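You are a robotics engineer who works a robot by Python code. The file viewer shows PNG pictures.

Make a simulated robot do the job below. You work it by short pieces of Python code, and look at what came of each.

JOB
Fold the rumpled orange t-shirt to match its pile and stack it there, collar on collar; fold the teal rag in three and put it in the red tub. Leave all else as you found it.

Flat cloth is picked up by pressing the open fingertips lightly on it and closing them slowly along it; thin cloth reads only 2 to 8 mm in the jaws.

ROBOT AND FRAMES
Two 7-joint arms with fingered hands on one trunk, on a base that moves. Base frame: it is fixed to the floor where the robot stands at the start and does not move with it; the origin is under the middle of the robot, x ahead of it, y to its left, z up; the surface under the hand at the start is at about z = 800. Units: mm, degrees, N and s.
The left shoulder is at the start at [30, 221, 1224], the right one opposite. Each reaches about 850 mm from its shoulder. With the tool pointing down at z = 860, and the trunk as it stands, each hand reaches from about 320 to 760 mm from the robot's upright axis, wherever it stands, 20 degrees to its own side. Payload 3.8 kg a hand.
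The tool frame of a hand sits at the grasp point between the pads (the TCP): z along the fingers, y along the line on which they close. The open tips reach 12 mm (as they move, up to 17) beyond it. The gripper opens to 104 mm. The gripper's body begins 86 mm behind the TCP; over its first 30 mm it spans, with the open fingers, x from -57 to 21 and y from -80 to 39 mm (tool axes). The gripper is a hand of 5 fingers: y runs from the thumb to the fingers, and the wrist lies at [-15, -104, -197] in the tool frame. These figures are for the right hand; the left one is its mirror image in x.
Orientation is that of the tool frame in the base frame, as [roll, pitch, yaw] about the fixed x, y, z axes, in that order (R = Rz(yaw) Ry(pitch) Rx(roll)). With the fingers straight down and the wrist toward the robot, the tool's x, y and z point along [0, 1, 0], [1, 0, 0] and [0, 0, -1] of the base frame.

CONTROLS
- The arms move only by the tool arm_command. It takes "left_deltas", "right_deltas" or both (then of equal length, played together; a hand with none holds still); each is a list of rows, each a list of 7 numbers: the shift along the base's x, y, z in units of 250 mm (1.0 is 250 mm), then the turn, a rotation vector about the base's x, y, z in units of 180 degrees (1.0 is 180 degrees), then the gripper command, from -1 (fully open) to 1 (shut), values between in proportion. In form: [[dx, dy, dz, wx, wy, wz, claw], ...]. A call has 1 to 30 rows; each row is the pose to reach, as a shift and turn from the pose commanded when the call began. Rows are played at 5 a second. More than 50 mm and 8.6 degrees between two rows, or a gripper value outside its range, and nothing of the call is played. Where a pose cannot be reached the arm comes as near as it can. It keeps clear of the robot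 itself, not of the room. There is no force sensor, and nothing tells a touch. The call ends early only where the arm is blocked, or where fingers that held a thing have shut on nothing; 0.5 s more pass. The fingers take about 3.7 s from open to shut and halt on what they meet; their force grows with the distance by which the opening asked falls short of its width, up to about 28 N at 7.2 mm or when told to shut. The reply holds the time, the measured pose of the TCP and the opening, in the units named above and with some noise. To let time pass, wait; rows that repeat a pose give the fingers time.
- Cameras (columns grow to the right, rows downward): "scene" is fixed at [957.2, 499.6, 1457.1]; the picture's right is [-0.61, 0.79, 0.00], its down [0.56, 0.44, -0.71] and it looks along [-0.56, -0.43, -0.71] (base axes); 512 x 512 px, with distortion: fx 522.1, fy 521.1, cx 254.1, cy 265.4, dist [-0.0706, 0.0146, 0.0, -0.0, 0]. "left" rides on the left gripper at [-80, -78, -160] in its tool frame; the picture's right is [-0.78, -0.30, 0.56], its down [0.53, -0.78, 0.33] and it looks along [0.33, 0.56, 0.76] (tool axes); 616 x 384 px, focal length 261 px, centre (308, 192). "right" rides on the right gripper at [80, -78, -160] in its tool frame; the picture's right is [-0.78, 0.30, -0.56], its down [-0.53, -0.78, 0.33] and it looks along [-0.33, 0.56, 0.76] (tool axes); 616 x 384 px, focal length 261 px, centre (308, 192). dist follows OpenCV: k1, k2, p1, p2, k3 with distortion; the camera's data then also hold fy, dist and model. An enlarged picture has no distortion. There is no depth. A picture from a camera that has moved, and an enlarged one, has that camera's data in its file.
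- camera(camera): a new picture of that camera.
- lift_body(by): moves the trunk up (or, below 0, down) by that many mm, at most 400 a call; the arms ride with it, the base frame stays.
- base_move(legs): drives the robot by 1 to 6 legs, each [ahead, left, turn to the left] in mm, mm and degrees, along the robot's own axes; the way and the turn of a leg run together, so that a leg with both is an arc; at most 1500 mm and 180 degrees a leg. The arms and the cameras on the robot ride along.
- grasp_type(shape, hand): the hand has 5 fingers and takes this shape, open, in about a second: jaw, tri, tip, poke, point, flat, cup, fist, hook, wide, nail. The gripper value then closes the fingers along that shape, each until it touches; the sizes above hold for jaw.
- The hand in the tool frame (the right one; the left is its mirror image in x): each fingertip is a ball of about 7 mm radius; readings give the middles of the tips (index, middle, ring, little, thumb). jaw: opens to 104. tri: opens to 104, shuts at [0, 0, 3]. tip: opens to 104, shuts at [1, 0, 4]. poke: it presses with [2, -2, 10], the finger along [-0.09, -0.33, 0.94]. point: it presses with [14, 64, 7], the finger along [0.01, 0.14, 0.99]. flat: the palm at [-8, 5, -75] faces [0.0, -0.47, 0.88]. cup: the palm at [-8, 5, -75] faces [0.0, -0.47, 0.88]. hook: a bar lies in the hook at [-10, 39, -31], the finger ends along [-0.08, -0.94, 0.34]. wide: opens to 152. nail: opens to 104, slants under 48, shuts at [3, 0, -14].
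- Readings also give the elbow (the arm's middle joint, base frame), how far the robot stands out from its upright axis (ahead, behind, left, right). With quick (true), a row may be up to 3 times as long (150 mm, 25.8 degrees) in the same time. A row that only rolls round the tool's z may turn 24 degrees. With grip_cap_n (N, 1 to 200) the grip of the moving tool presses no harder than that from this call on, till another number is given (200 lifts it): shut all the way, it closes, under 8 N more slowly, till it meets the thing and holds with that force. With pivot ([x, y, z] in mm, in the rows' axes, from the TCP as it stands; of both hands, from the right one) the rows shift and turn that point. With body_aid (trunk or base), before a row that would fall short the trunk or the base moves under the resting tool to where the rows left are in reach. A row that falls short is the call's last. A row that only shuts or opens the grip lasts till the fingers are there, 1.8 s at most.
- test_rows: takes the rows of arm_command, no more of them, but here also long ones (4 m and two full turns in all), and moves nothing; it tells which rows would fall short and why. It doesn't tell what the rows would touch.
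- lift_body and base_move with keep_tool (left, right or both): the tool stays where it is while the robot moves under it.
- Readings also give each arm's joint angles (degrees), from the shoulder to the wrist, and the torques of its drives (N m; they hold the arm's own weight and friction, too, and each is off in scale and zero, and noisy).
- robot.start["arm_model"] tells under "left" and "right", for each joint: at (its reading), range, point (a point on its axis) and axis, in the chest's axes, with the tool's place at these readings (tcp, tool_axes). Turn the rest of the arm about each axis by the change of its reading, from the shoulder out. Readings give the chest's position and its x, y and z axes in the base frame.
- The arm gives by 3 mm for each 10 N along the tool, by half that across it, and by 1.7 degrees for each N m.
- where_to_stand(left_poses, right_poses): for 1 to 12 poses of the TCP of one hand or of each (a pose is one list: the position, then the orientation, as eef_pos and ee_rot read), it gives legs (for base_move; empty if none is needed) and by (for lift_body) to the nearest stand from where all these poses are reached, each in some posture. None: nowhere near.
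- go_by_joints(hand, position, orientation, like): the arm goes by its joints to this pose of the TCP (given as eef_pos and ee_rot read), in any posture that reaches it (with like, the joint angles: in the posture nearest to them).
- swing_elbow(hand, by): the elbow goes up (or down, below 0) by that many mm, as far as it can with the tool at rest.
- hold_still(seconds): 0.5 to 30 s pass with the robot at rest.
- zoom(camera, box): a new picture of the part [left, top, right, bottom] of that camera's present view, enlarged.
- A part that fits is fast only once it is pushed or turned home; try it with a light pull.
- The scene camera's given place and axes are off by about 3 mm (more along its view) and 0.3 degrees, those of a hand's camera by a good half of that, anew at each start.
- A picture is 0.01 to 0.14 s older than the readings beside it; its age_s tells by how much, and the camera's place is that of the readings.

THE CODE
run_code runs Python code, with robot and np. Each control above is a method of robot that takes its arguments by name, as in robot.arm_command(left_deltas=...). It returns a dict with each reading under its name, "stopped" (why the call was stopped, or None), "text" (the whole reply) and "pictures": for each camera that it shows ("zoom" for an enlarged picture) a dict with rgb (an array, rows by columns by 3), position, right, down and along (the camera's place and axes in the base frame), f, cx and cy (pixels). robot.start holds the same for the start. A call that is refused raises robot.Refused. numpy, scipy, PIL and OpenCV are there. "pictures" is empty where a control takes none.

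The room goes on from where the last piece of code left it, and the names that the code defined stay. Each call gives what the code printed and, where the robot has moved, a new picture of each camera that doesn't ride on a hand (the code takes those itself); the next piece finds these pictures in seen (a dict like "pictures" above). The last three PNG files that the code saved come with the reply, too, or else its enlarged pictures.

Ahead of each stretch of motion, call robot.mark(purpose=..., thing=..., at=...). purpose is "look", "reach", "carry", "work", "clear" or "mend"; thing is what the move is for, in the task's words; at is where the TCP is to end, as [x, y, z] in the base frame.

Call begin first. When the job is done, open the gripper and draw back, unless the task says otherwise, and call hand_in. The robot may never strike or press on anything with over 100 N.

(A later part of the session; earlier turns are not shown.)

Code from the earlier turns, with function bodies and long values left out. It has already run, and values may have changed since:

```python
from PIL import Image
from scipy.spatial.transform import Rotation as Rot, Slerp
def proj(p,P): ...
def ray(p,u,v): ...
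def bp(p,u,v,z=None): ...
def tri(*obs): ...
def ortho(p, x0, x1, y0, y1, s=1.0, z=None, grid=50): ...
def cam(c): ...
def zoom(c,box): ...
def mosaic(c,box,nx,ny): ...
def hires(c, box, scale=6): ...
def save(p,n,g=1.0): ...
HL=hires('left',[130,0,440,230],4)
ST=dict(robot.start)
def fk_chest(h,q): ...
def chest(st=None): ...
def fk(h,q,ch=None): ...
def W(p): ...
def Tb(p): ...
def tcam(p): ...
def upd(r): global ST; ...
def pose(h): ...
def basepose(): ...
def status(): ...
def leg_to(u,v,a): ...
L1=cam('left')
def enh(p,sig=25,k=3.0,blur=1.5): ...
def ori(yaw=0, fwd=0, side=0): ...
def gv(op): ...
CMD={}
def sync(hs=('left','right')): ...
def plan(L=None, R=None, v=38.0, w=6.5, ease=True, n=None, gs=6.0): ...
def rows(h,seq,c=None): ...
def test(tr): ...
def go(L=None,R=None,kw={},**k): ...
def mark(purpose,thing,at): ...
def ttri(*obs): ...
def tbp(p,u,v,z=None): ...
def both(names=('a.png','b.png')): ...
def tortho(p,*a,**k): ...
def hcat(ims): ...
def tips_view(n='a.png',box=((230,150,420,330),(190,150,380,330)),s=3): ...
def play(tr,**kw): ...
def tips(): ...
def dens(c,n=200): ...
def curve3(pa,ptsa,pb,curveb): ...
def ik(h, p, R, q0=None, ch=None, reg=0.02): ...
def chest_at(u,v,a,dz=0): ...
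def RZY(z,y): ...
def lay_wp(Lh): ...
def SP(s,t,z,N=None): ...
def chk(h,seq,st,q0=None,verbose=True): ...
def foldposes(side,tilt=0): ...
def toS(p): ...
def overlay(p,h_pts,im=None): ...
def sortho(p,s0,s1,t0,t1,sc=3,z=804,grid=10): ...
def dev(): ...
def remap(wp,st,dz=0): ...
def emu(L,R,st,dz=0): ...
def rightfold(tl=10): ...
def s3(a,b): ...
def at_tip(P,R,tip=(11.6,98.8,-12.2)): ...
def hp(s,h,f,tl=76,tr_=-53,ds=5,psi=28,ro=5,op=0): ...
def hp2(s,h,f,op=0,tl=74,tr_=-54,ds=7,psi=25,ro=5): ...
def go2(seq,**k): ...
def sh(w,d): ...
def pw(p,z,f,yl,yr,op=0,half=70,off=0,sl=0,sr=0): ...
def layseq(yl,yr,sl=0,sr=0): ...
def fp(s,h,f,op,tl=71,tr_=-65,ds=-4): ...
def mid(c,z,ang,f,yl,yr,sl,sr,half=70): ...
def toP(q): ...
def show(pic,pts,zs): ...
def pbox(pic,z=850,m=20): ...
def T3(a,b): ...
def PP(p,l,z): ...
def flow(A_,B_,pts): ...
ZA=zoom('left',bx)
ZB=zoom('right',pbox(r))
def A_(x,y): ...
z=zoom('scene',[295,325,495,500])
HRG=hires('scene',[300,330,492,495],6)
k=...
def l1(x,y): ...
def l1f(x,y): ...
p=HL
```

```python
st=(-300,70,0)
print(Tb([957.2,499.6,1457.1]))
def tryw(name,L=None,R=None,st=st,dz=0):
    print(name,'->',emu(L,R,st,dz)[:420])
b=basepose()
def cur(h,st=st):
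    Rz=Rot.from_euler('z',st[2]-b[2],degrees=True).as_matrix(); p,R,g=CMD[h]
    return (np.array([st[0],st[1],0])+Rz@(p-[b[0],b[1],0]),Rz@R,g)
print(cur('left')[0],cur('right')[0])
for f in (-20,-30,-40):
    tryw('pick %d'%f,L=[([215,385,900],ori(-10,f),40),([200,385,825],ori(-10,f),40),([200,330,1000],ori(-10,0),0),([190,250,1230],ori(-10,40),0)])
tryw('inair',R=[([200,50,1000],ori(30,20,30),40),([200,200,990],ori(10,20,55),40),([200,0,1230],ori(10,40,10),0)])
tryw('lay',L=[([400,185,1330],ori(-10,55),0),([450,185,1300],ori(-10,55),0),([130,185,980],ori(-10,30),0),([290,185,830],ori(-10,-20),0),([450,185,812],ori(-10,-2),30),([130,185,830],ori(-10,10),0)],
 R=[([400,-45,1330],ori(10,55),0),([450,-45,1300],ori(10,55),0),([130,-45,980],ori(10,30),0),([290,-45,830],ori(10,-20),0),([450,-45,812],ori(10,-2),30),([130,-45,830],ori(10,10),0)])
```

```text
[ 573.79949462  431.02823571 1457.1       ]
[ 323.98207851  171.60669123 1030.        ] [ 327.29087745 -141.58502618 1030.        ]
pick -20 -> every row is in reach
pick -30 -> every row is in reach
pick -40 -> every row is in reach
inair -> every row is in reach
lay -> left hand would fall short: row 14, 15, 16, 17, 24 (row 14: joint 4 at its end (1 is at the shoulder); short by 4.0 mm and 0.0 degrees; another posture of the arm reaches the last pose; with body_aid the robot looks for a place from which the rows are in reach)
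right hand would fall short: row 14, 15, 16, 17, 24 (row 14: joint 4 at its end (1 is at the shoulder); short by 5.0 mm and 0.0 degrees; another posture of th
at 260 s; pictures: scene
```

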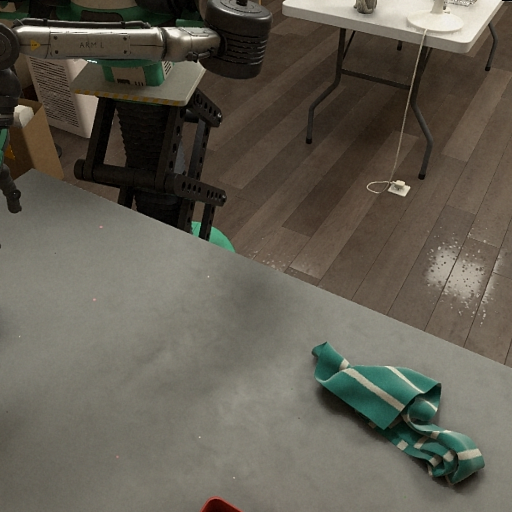

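```python
mark('reach','teal rag',[205,385,900])
upd(robot.base_move(legs=[leg_to(*st)])); sync(); CMD['left'][2]=46; CMD['right'][2]=46
status()
go2([(([235,350,925],ori(-10,-25),44),([250,130,960],ori(55,10),44))])
status()
P=both(); PE=P
```

```text
left [ 322.4  176.1 1029.6] [-1.70e+02  1.00e-01  7.39e+01] open 45.4 q [99.0, 28.7, -77.1, 73.0, 74.7, -79.3, 27.7] elbow [  11.  410. 1168.]
right [ 326.3 -137.  1030.4] [-171.9    0.    99. ] open 45.4 q [81.8, 36.4, -49.9, 78.2, 58.3, -89.2, 21.0] elbow [ -14. -302. 1106.]
base [-306.5   72.5   -0. ] chest [-298.   74. 1160.] [0.9831, 0.1263, -0.1325] t 263.1 stopped None
left [234.5 349.5 925.9] [-155.     0.    79.9] open 44.5 q [88.3, 54.3, -78.3, 87.2, 79.9, -82.7, 22.1] elbow [ -67.  516. 1130.]
right [249.9 129.8 960.3] [169.9   0.  145.3] open 44.5 q [67.7, 22.8, -55.3, 93.5, 60.6, -64.0, 1.7] elbow [  -8. -238. 1031.]
base [-306.5   72.4   -0. ] chest [-298.   73. 1160.] [0.9832, 0.1262, -0.1321] t 265.7 stopped None
at 266 s; pictures: scene, a.png, b.png
```

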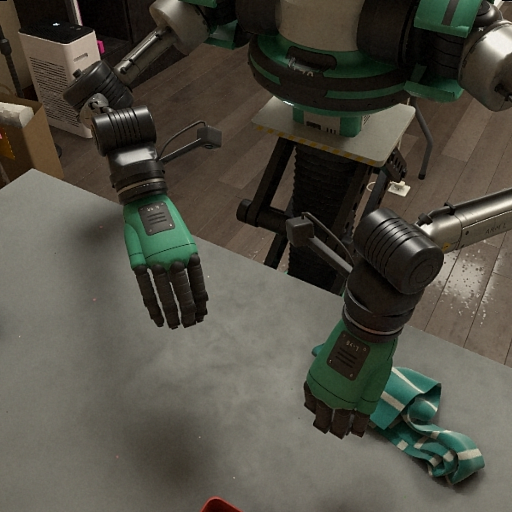

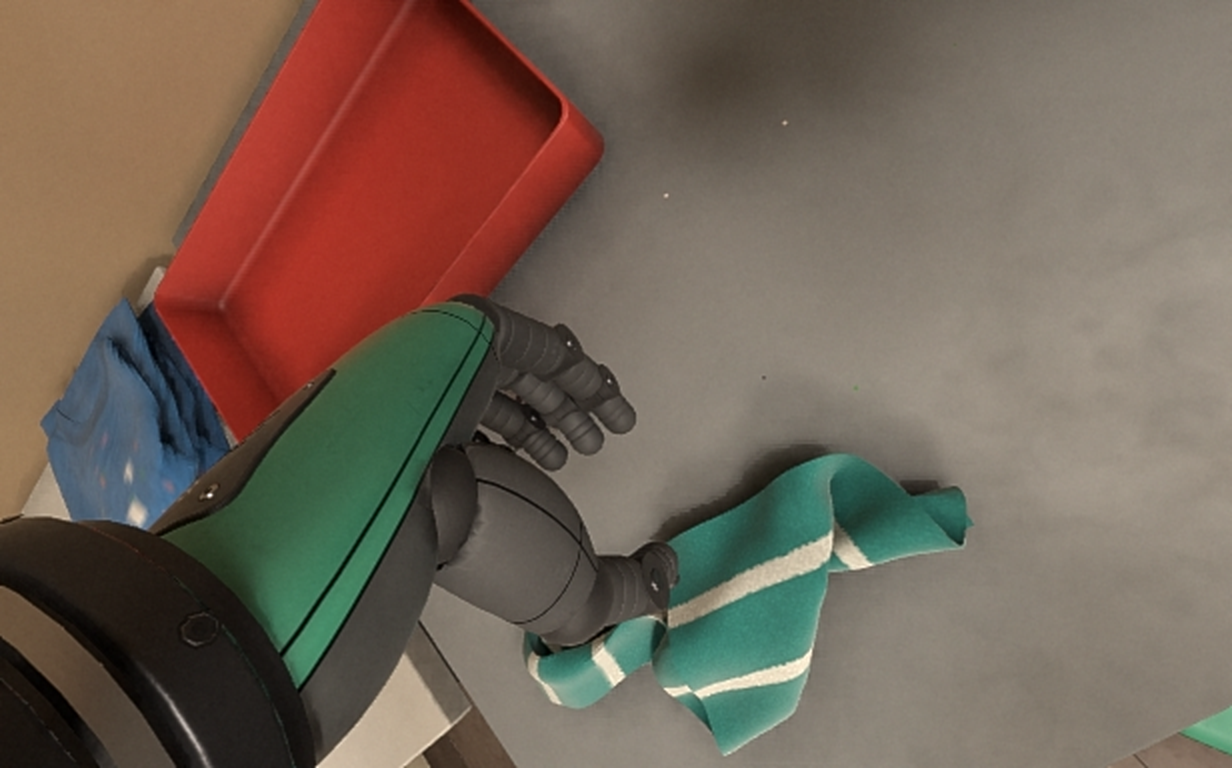

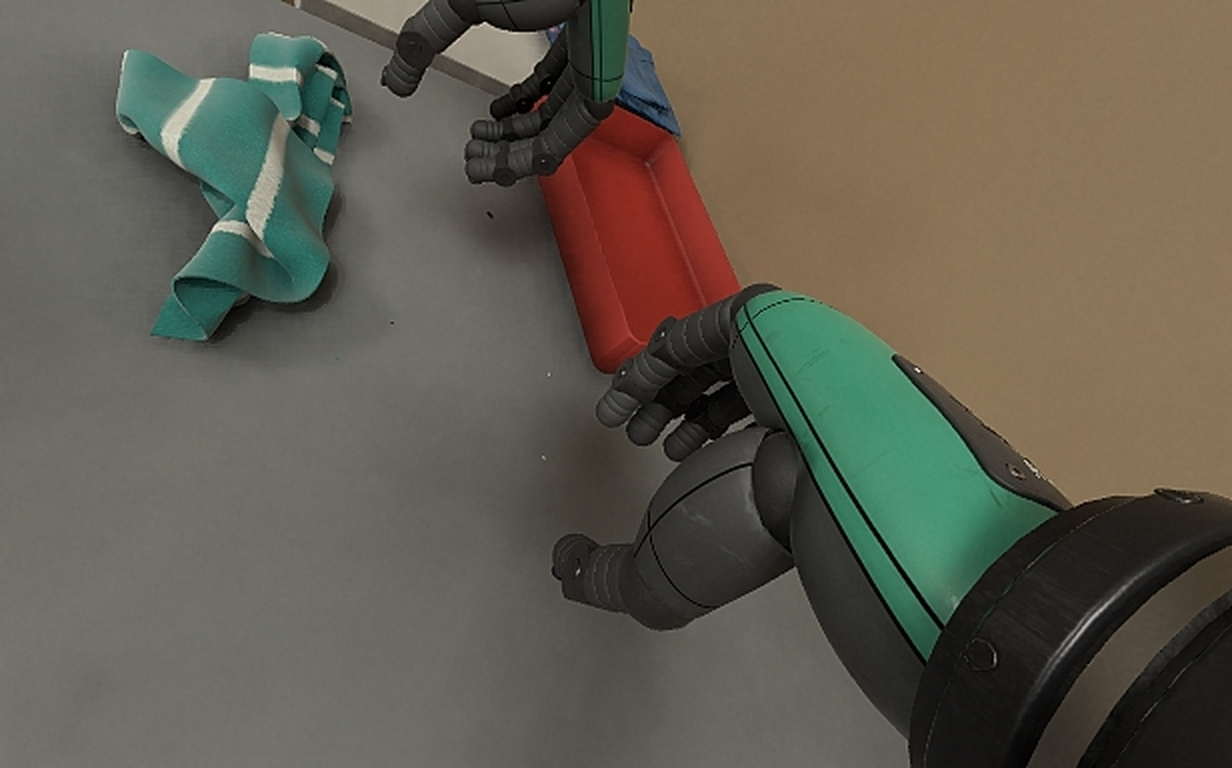

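```python
ZR=hires('right',[110,40,190,160],8); save(ZR,'a.png'); print(ZR['rgb'].shape)
ZL=zoom('left',[310,215,440,330]); Image.fromarray(ZL['rgb']).resize((1232,768),Image.LANCZOS).save('b.png')
Image.fromarray((255*(HRG['rgb'][400:760,250:720]/255.)**0.5).astype(np.uint8)).resize((1410,1080),Image.LANCZOS).save('c.png')
```

```text
(960, 640, 3)
at 266 s; pictures: a.png, b.png, c.png
```

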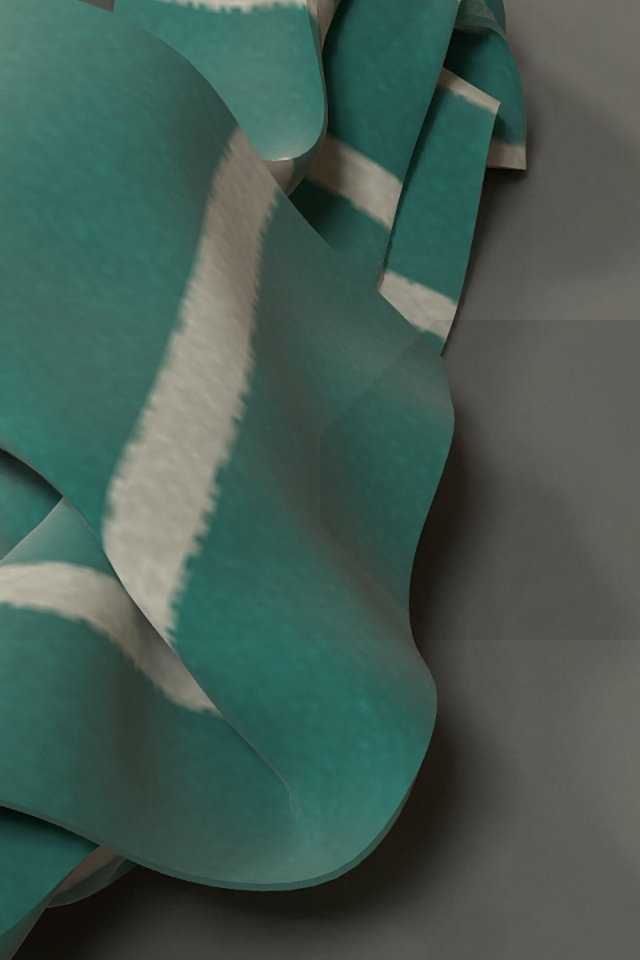

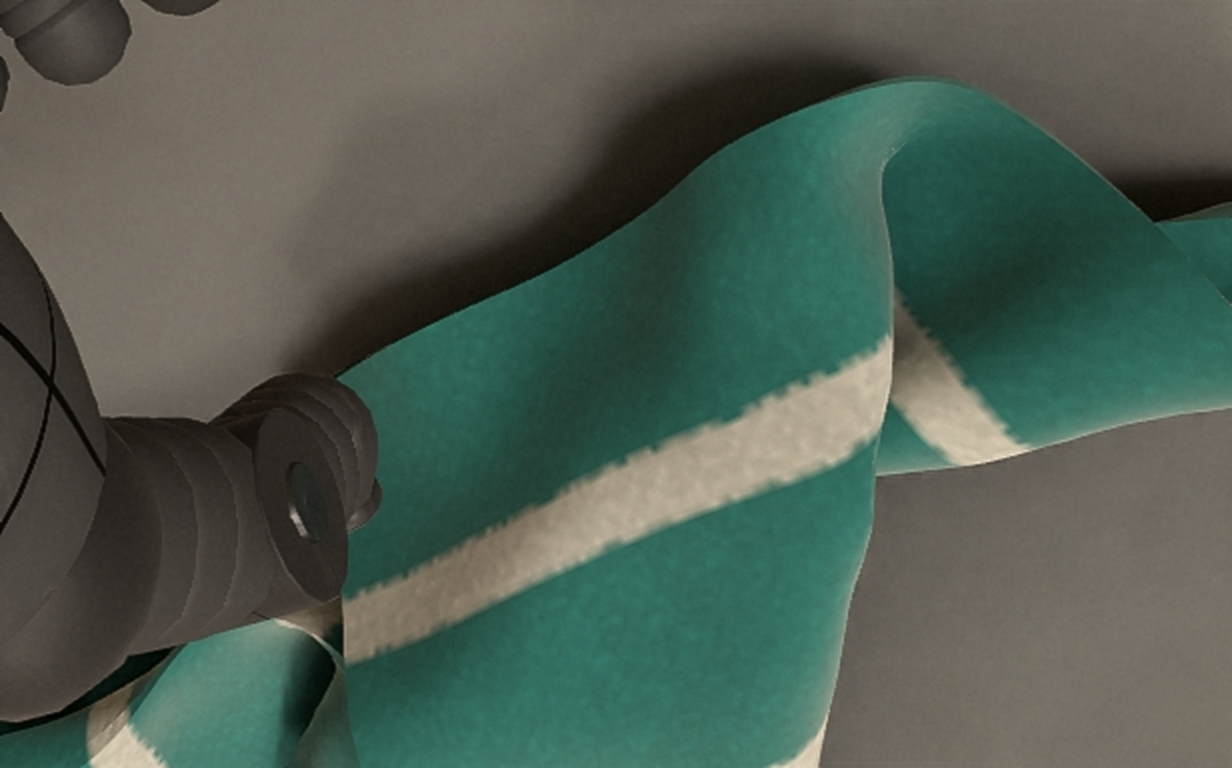

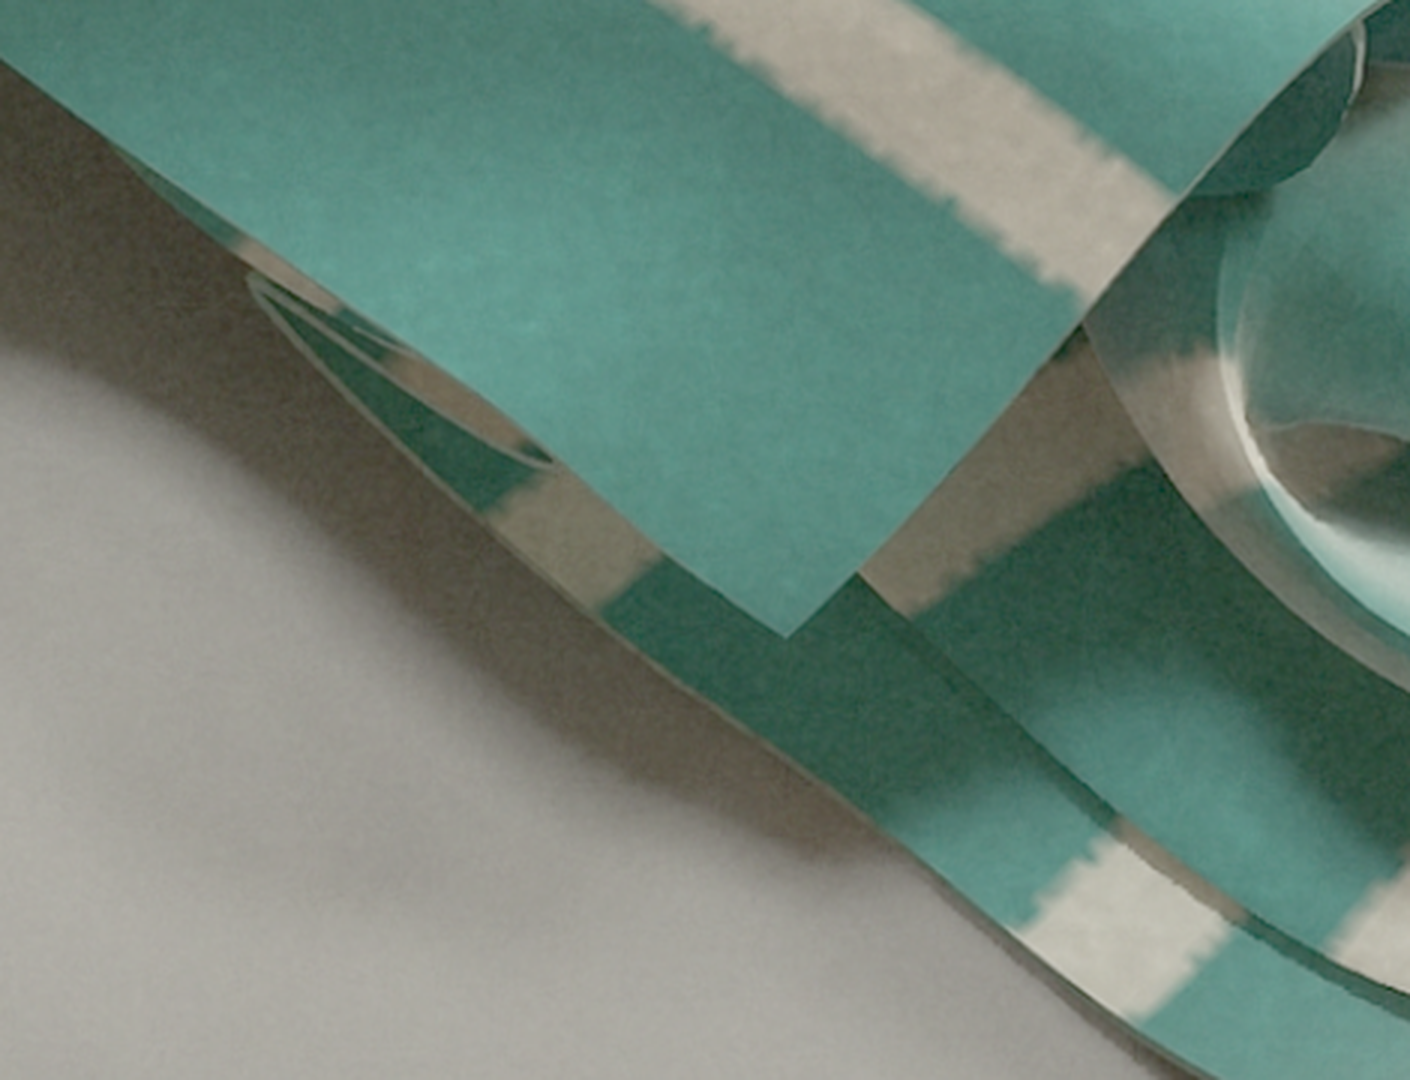

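```python
E=curve3(HRG,[(513,610),(490,595),(470,582),(435,554),(390,519),(335,483),(285,447),(200,385),(130,330)],ZR,[(436,345),(446,368),(452,395),(454,425),(440,475),(420,540),(409,600),(420,650),(437,700),(425,760),(395,825),(350,870)])
print('A',ttri((HRG,513,610),(ZR,440,350)))
print('pleat stripe',ttri((HRG,250+1015/3,400+935/3),(ZR,449,338)),ttri((HRG,250+1140/3,400+1025/3),(ZR,458,305)))
print('pleat2 stripe',ttri((HRG,697,722),(ZR,392,230)))
print('s1',ttri((HRG,612,502),(ZR,283,192)),ttri((HRG,643,466),(ZR,238,128)))
for px in [(250+600/3,400+610/3),(250+485/3,400+517/3),(250+555/3,400+465/3),(250+250/3,400+278/3),(250+860/3,400+572/3)]:
    print(np.round(px),[tbp(HRG,*px,z).round().tolist() for z in (805,812,820)])
tips()
```

```text
(513, 610) (array([207.1, 410.3, 823.6]), array([1.3, 1.3])) [436. 345.]
(490, 595) (array([206.9, 405.6, 826.7]), array([0.1, 0.1])) [436. 345.]
(470, 582) (array([207.2, 400.9, 828.4]), array([0., 0.])) [442. 358.]
(435, 554) (array([206.9, 392. , 831.7]), array([0., 0.])) [449. 382.]
(390, 519) (array([206. , 380.8, 835.1]), array([0.1, 0.1])) [453. 416.]
(335, 483) (array([203. , 366.9, 833.2]), array([0., 0.])) [437. 484.]
(285, 447) (array([199.6, 353.7, 831.8]), array([0., 0.])) [418. 550.]
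(200, 385) (array([197.3, 331.5, 835.7]), array([0., 0.])) [418. 641.]
(130, 330) (array([196.8, 313.1, 842.7]), array([0., 0.])) [435. 709.]
A (array([207.4, 410.1, 823.4]), array([1.8, 1.8]))
pleat stripe (array([213.4, 431.7, 808.2]), array([2.4, 2.4])) (array([215.4, 441.5, 808. ]), array([2.7, 2.7]))
pleat2 stripe (array([205. , 452.6, 810.6]), array([2.4, 2.4]))
s1 (array([181.8, 419.8, 838.2]), array([2.4, 2.4])) (array([174.7, 422.7, 845.1]), array([2.5, 2.5]))
[450. 603.] [[201.0, 398.0, 805.0], [205.0, 398.0, 812.0], [209.0, 398.0, 820.0]]
[412. 572.] [[198.0, 388.0, 805.0], [202.0, 388.0, 812.0], [207.0, 389.0, 820.0]]
[435. 555.] [[191.0, 390.0, 805.0], [196.0, 391.0, 812.0], [200.0, 391.0, 820.0]]
[333. 493.] [[189.0, 365.0, 805.0], [193.0, 365.0, 812.0], [198.0, 366.0, 820.0]]
[537. 591.] [[188.0, 413.0, 805.0], [192.0, 414.0, 812.0], [197.0, 414.0, 820.0]]
left [[-6.1, 29.2, 3.3], [10.7, 29.1, 3.7], [27.6, 28.4, 0.1], [42.8, 32.3, -12.2], [0.6, -30.4, 3.0]]
right [[6.5, 28.7, 4.0], [-9.8, 28.4, 4.0], [-27.4, 29.9, -0.3], [-43.4, 32.1, -12.6], [-0.3, -29.7, 3.2]]
at 266 s; pictures: none, as the robot has not moved
```

```python
RA=ori(-5,-28,8)
def byidx(p,R,op,h='left'):
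    t=np.array([-6 if h=='left' else 6,op/2+7,3.4]); return (np.array(p,float)-R@t,R,op)
mark('reach','teal rag',byidx([191,388,828],RA,44)[0])
go(L=[byidx([238,386,850],RA,44),byidx([228,387,825],RA,44),byidx([192,388,827],RA,44)],v=16)
status()
def tipsT(h):
    p,R=pose(h); print(h,'dev',(p-CMD[h][0]).round(1),'open',ST[h+'_opening'],[(p+R@np.array(t)).round().tolist() for t in ST[h+'_fingertips']])
tipsT('left')
z=zoom('right',[100,30,220,150]); Image.fromarray(z['rgb']).resize((1232,768),Image.LANCZOS).save('a.png')
z=zoom('left',[230,150,430,350]); Image.fromarray(z['rgb']).resize((1232,768),Image.LANCZOS).save('b.png')
```

```text
left [168.5 392.9 844.7] [-152.1   -8.1   84.7] open 44.5 q [82.1, 64.4, -85.0, 100.7, 69.9, -78.9, 32.5] elbow [-111.  545. 1116.]
right [249.8 129.4 960.4] [169.9   0.  145.2] open 44.5 q [67.8, 22.9, -55.3, 93.6, 60.6, -64.2, 1.8] elbow [  -8. -238. 1030.]
base [-306.5   72.5   -0. ] chest [-298.   74. 1159.] [0.9831, 0.1261, -0.1329] t 268.2 stopped None
left dev [ 0.1 -0.8  0.4] open 44.5 [[192.0, 387.0, 827.0], [194.0, 404.0, 829.0], [196.0, 420.0, 835.0], [207.0, 432.0, 846.0], [140.0, 394.0, 856.0]]
at 268 s; pictures: scene, a.png, b.png
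```

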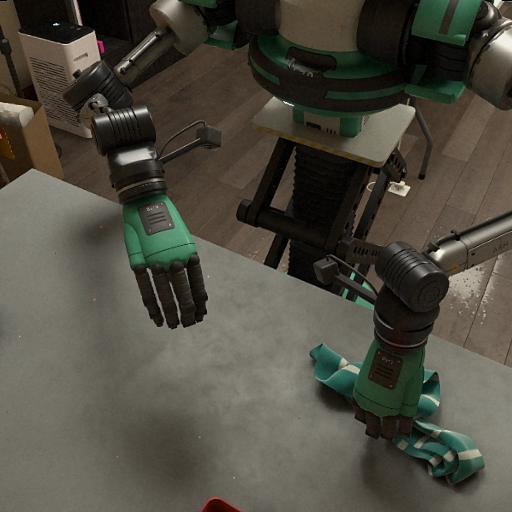

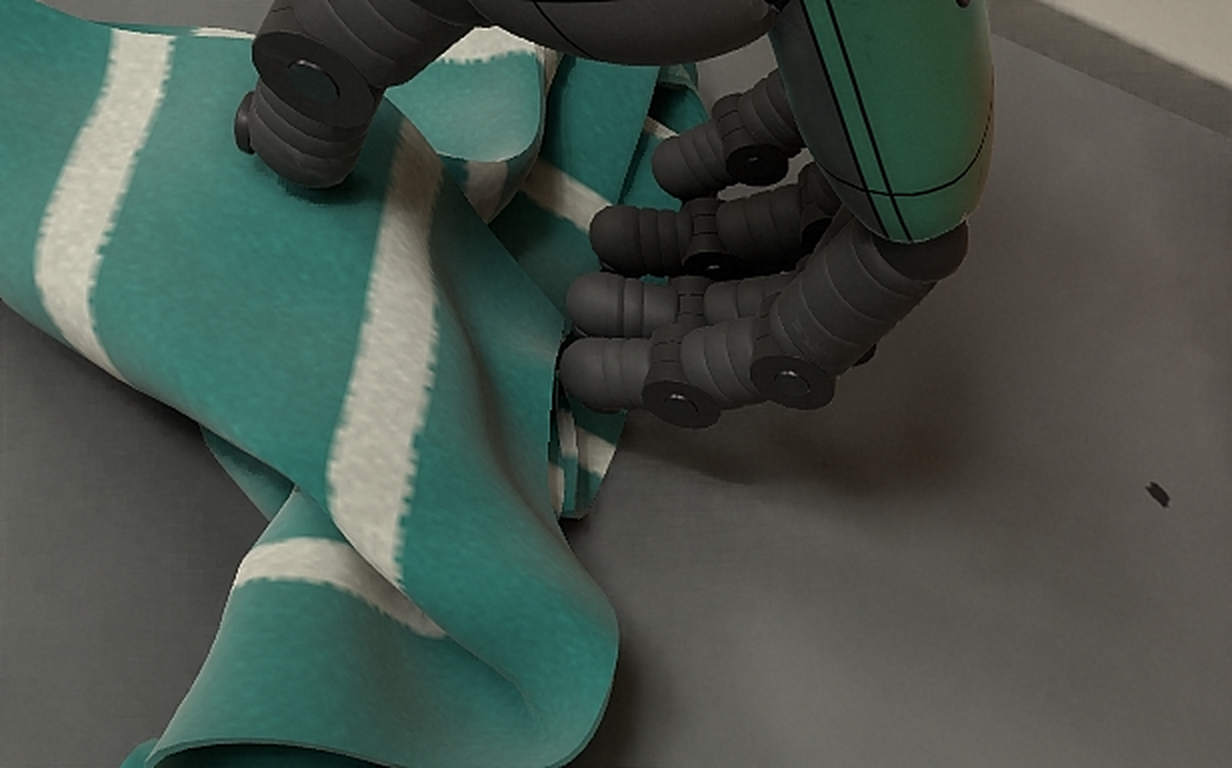

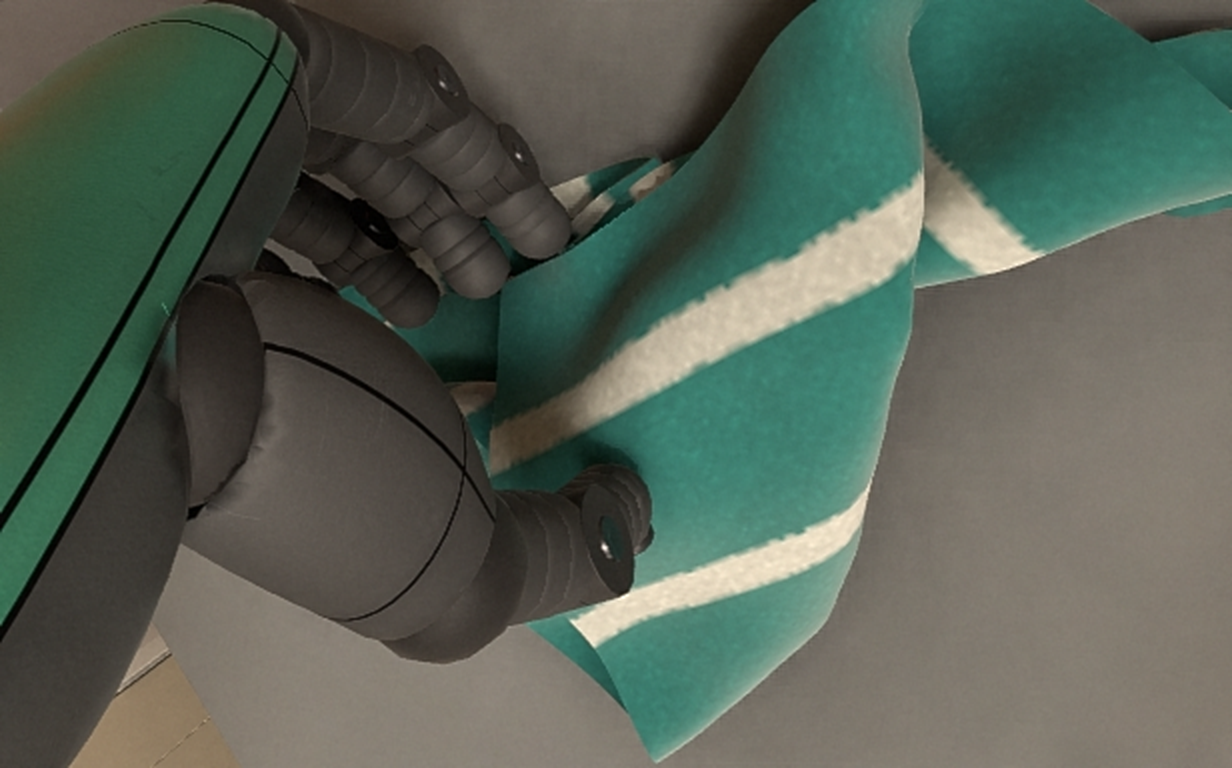

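```python
zl=z; zr=zoom('right',[100,30,220,150])
def t2(a,b): return ttri((zl,a[0]/2,a[1]/2),(zr,b[0]/2,b[1]/2))
print('A',t2((502,282),(566,320)))
print('index',t2((543,228),(595,372)),'middle',t2((478,268),(598,303)),'ring',t2((410,300),(620,238)),'thumb',t2((615,497),(312,150)))
print('s1',t2((490,430),(440,155)))
E=curve3(zl,[(x/2,y/2) for x,y in [(502,282),(545,260),(580,240),(620,212),(680,170),(740,90)]],zr,[(x/2,y/2) for x,y in [(566,320),(557,360),(550,420),(550,490),(560,530),(590,580),(617,630)]])
z2=zoom('right',[148,70,178,105]); Image.fromarray((255*(z2['rgb']/255.)**0.55).astype(np.uint8)).resize((1232,768),Image.LANCZOS).save('a.png')
z3=zoom('left',[330,185,400,235]); Image.fromarray((255*(z3['rgb']/255.)**0.55).astype(np.uint8)).resize((1232,768),Image.LANCZOS).save('b.png')
```

```text
A (array([188.2, 398.7, 832.9]), array([3.1, 3.1]))
index (array([191. , 380.7, 837.9]), array([3.3, 3.3])) middle (array([192.3, 396.3, 841.2]), array([2.9, 2.9])) ring (array([195.7, 410.1, 847. ]), array([3.1, 3.1])) thumb (array([145. , 380.7, 869.9]), array([2.3, 2.3]))
s1 (array([164.7, 401.8, 859.8]), array([2.1, 2.1]))
(251.0, 141.0) (array([188.2, 398.7, 832.9]), array([3.1, 3.1])) [283. 160.]
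(272.5, 130.0) (array([183.8, 376.2, 852.6]), array([2.7, 2.7])) [283. 160.]
(290.0, 120.0) (array([181. , 361.7, 865.2]), array([2.3, 2.3])) [283. 160.]
(310.0, 106.0) (array([178.7, 347.7, 877.4]), array([1.5, 1.5])) [283. 160.]
(340.0, 85.0) (array([176. , 331.4, 891.5]), array([0.7, 0.7])) [283. 160.]
(370.0, 45.0) (array([182.9, 331. , 848.9]), array([0., 0.])) [278. 256.]
at 268 s; pictures: a.png, b.png
```

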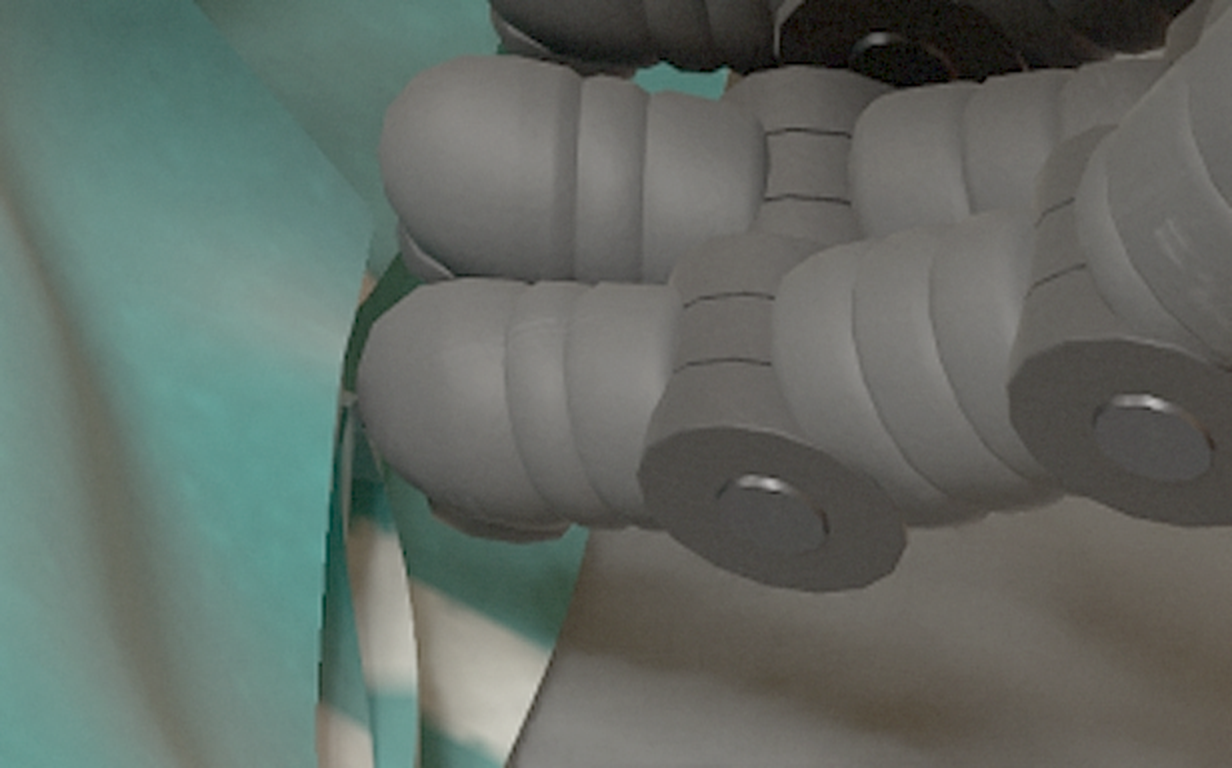

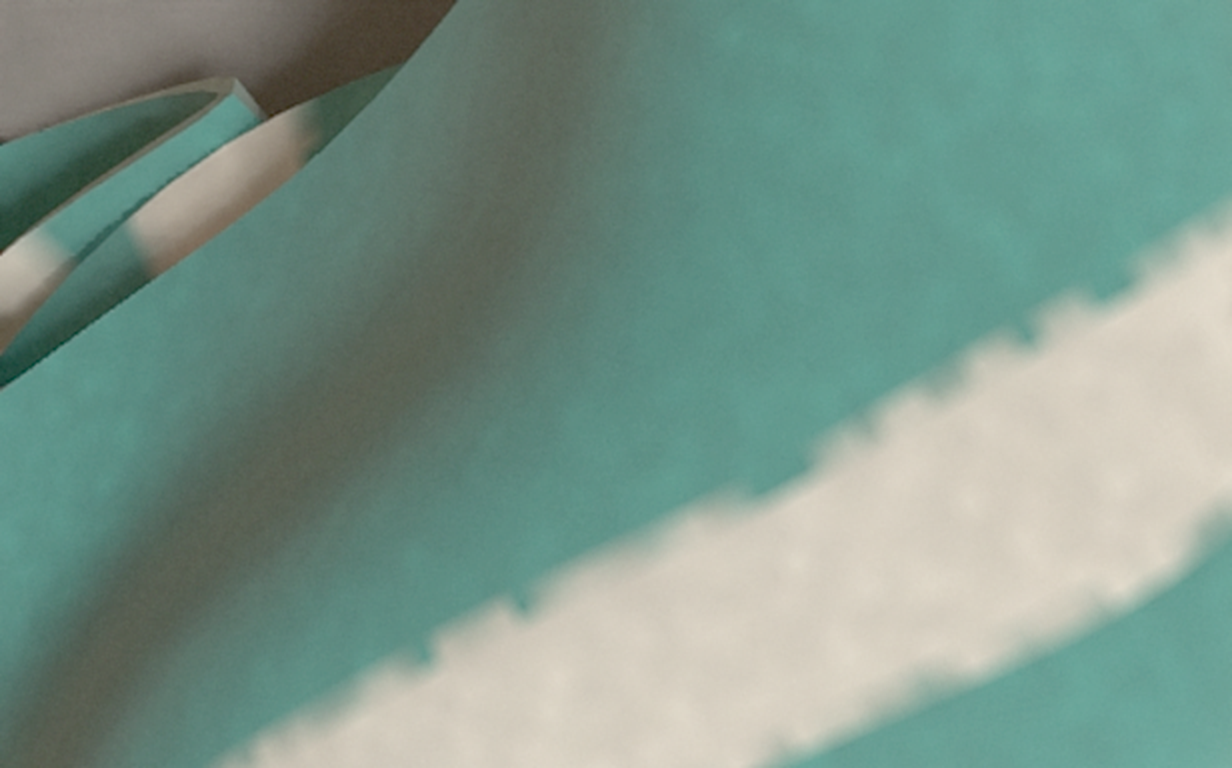

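```python
RA=ori(-22,-28,2)
mark('mend','teal rag',byidx([190,376,821],RA,44)[0])
go(L=[byidx([220,374,823],RA,44)],v=16)
tipsT('left')
zl=zoom('left',[230,150,430,350]); zr=zoom('right',[100,30,220,150])
Image.fromarray(zr['rgb']).resize((1232,768),Image.LANCZOS).save('a.png');Image.fromarray(zl['rgb']).resize((1232,768),Image.LANCZOS).save('b.png')
zs=zoom('scene',[330,370,410,450]); save(zs,'c.png',0.6)
```

```text
left dev [ 0.4 -1.1  0.5] open 44.5 [[220.0, 373.0, 823.0], [227.0, 388.0, 824.0], [234.0, 404.0, 828.0], [248.0, 414.0, 837.0], [174.0, 398.0, 852.0]]
at 270 s; pictures: scene, a.png, b.png, c.png
```

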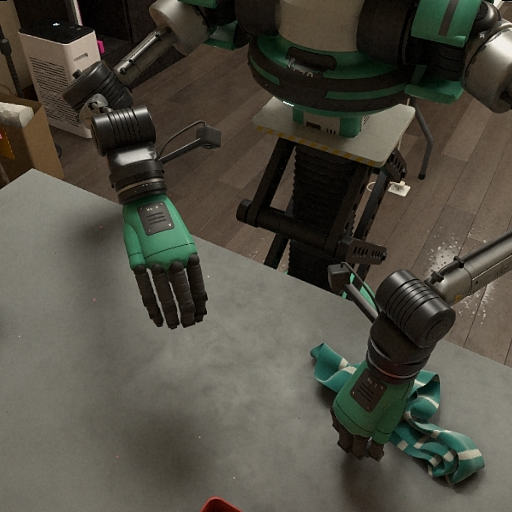

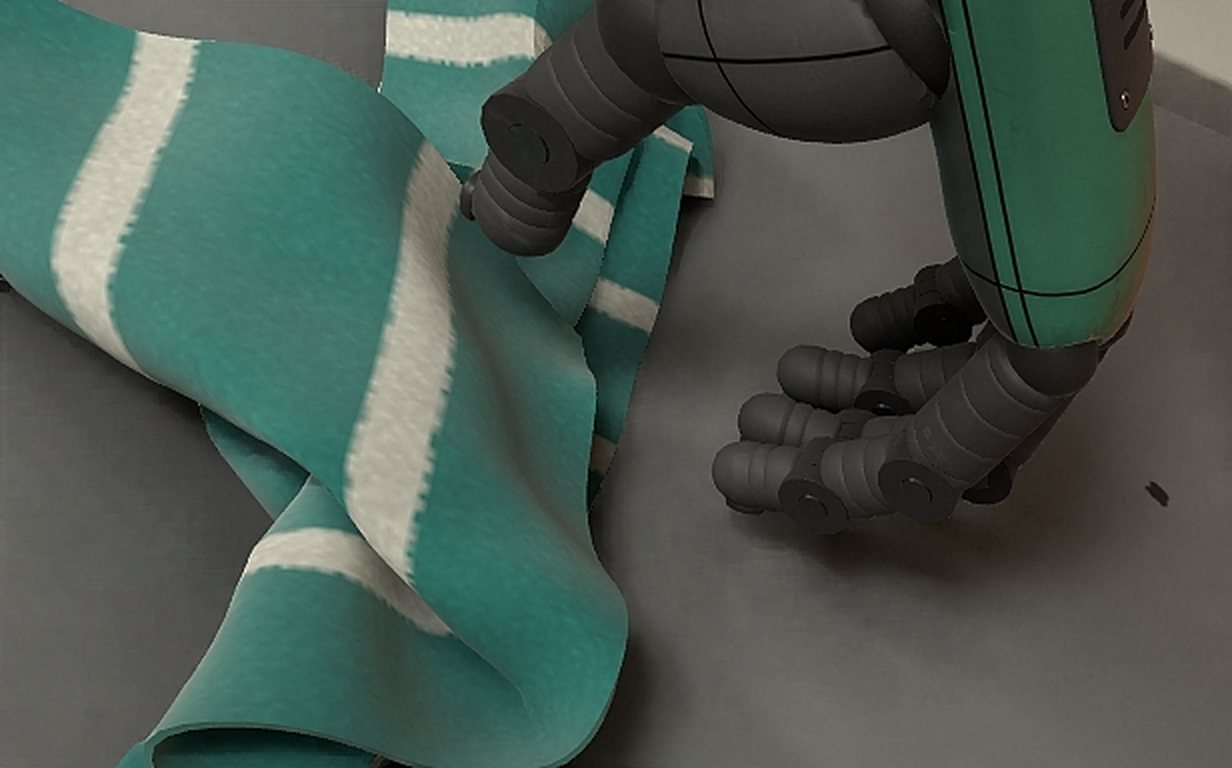

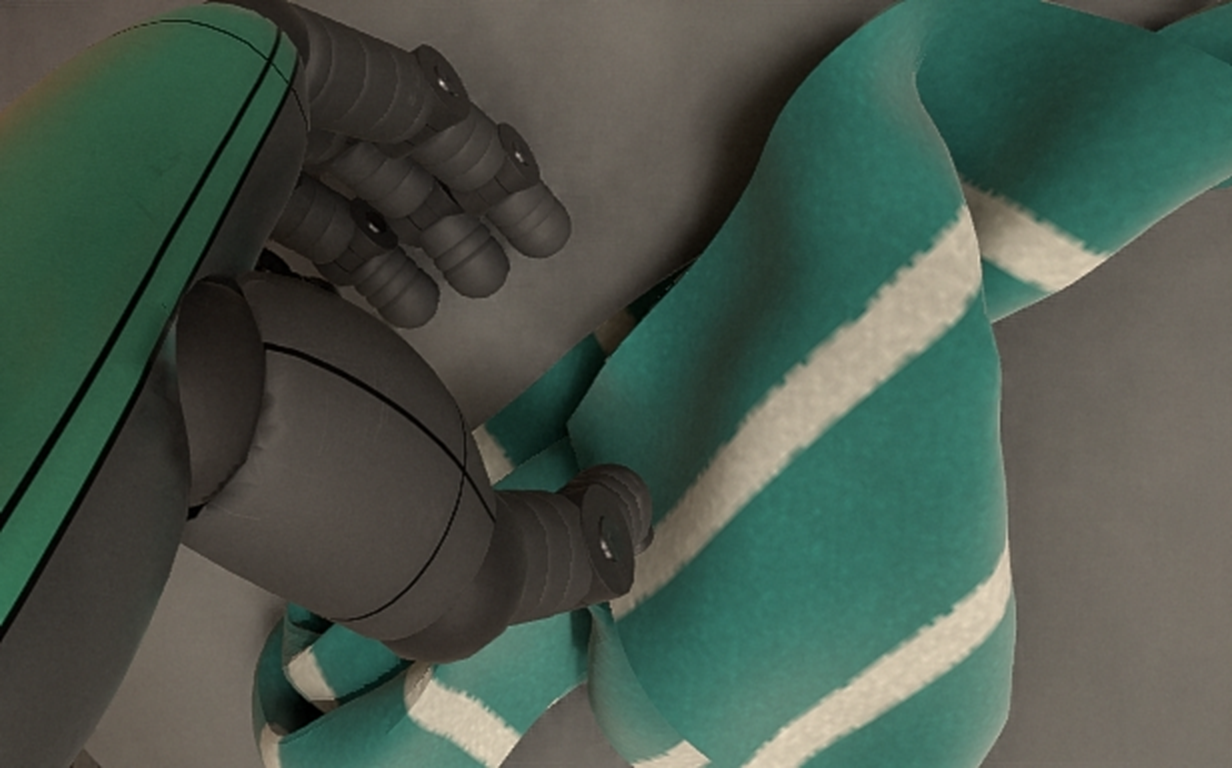

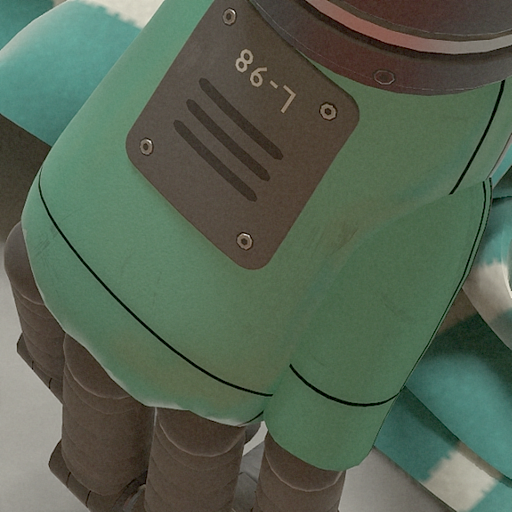

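```python
def cal(pic,px,P3):
    # shift the camera so that the ray through px passes through the told point P3 (table frame)
    q=dict(pic); c=Tb(pic['position']); d=tbp(pic,*px,P3[2])-c; d/=np.linalg.norm(d)
    e=P3-c; e=e-(e@d)*d; q['position']=W(c+e); print('shift',e.round(1)); return q
p,R=pose('left'); I=p+R@np.array(ST['left_fingertips'][0]); print(I)
zl2=cal(zl,(541/2,228/2),I); zr2=cal(zr,(743/2,473/2),I)
def t2(a,b): return ttri((zl2,a[0]/2,a[1]/2),(zr2,b[0]/2,b[1]/2))
print('A',t2((567,425),(575,328)),'thumb',t2((615,497),(525,215)),'middle',t2((478,268),(768,420)))
print('pleat stripe',t2((478,425),(652,332)),t2((592,335),(607,472)))
print('s2',t2((745,768),(195,42)))
E=curve3(zl2,[(x/2,y/2) for x,y in [(585,395),(607,357),(650,312),(700,255),(745,190),(775,120)]],zr2,[(x/2,y/2) for x,y in [(575,328),(583,340),(595,375),(594,430),(590,490),(592,530),(597,555),(615,585),(627,615),(625,670)]])
print(Tb(zl['position']),Tb(zr['position']))
```

```text
[220.49612656 372.75260257 823.45205174]
shift [ 2.7 -1.4  0.1]
shift [-3.4 -1.5 -2.8]
A (array([192.5, 406. , 819.7]), array([0.5, 0.5])) thumb (array([176.3, 391.5, 855.6]), array([0.1, 0.1])) middle (array([226.5, 387.6, 825.8]), array([0.1, 0.1]))
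pleat stripe (array([211.5, 429.1, 804.3]), array([0.2, 0.2])) (array([203.7, 399.6, 787.8]), array([0.3, 0.3]))
s2 (array([129.5, 423. , 844.4]), array([0.5, 0.5]))
(292.5, 197.5) (array([193.4, 396.4, 822.3]), array([0., 0.])) [294. 177.]
(303.5, 178.5) (array([194.3, 387.3, 820.7]), array([0., 0.])) [297. 197.]
(325.0, 156.0) (array([192. , 371.4, 826.9]), array([0., 0.])) [297. 214.]
(350.0, 127.5) (array([190.8, 356.4, 825.1]), array([0., 0.])) [295. 245.]
(372.5, 95.0) (array([191.1, 341. , 824.7]), array([0., 0.])) [298. 277.]
(387.5, 60.0) (array([193.8, 326.4, 828.4]), array([0., 0.])) [311. 302.]
[ 174.0909601  303.8624485 1014.7      ] [ 124.13696768   89.73730136 1104.5       ]
at 270 s; pictures: none, as the robot has not moved
```

```python
RA=ori(-20,-35,2)
tr=plan(L=[byidx([222,340,822],RA,76),byidx([214,326,815],RA,76),byidx([181,328,815],RA,76),byidx([178,336,838],RA,66)],v=13,gs=7); t=test(tr); print(t)
if t.startswith('every'): play(tr)
tipsT('left')
def look2():
    global zl,zr
    zl=zoom('left',[230,150,430,350]); zr=zoom('right',[90,25,220,160])
    Image.fromarray(zr['rgb']).resize((1232,768),Image.LANCZOS).save('a.png');Image.fromarray(zl['rgb']).resize((1232,768),Image.LANCZOS).save('b.png')
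look2()
```

```text
every row is in reach
left dev [-0.5 -0.9  0.1] open 64.7 [[177.0, 336.0, 838.0], [184.0, 352.0, 838.0], [191.0, 366.0, 842.0], [203.0, 378.0, 852.0], [117.0, 362.0, 885.0]]
at 273 s; pictures: scene, a.png, b.png
```

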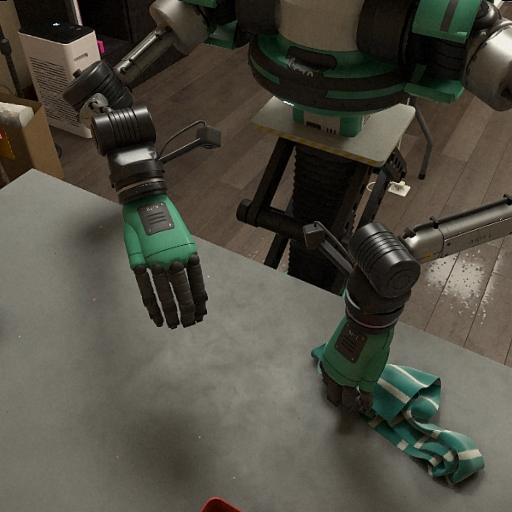

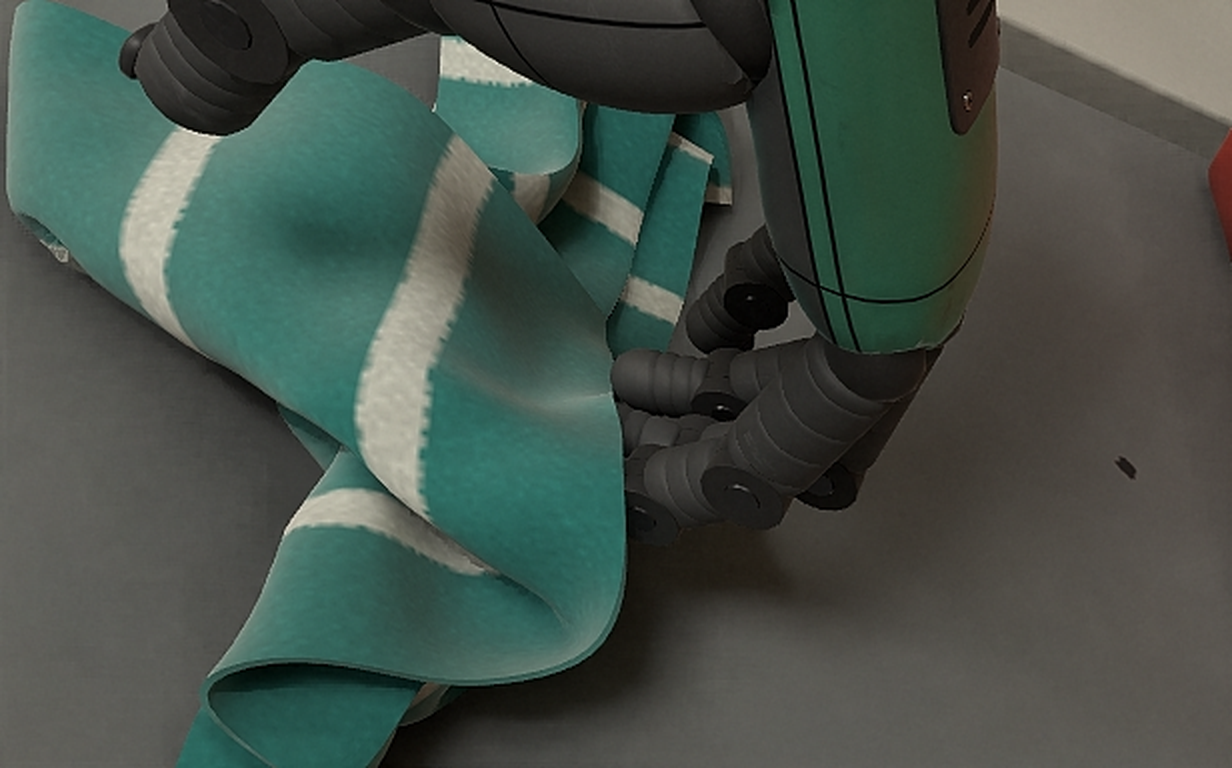

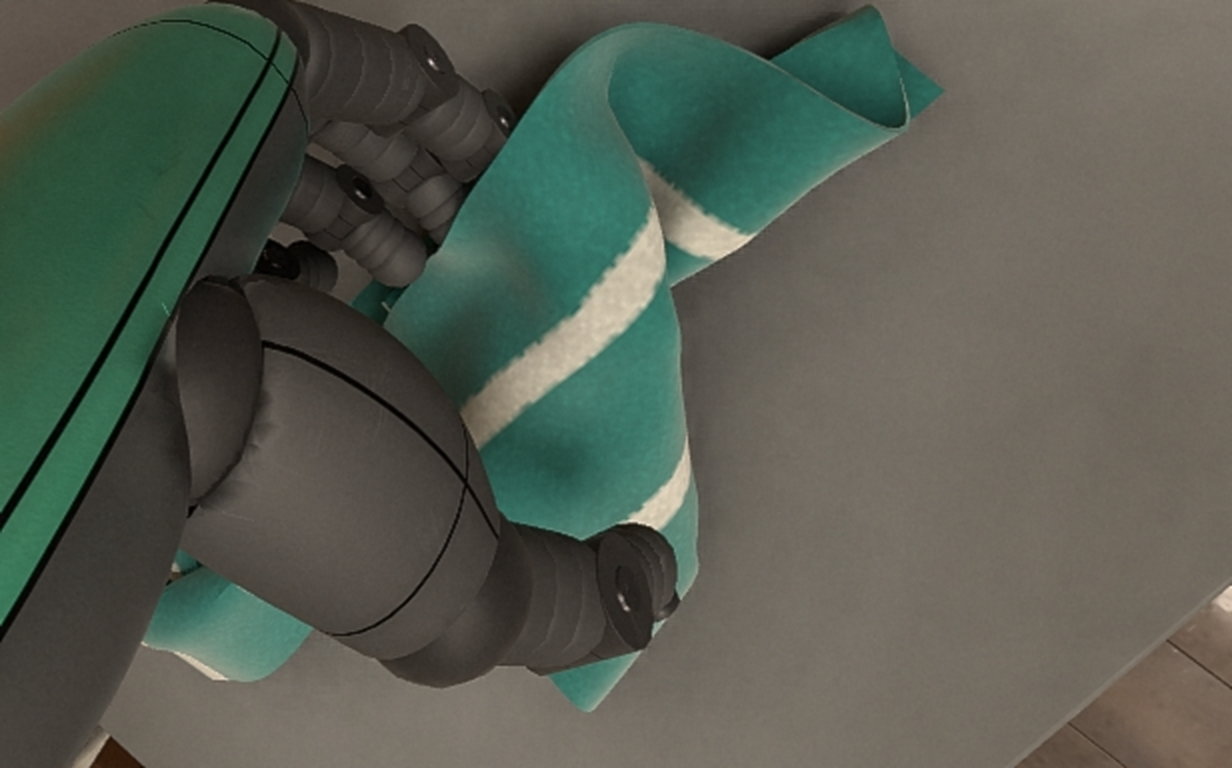

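```python
mark('reach','teal rag corner',byidx([178,382,841],RA,50)[0])
go(L=[byidx([176,360,838],RA,58),byidx([177,382,840],RA,52)],v=10)
tipsT('left'); look2()
```

```text
left dev [ 0.2 -1.1 -0.1] open 52.6 [[177.0, 381.0, 839.0], [183.0, 397.0, 840.0], [190.0, 411.0, 844.0], [203.0, 424.0, 853.0], [127.0, 403.0, 878.0]]
at 274 s; pictures: scene, a.png, b.png
```

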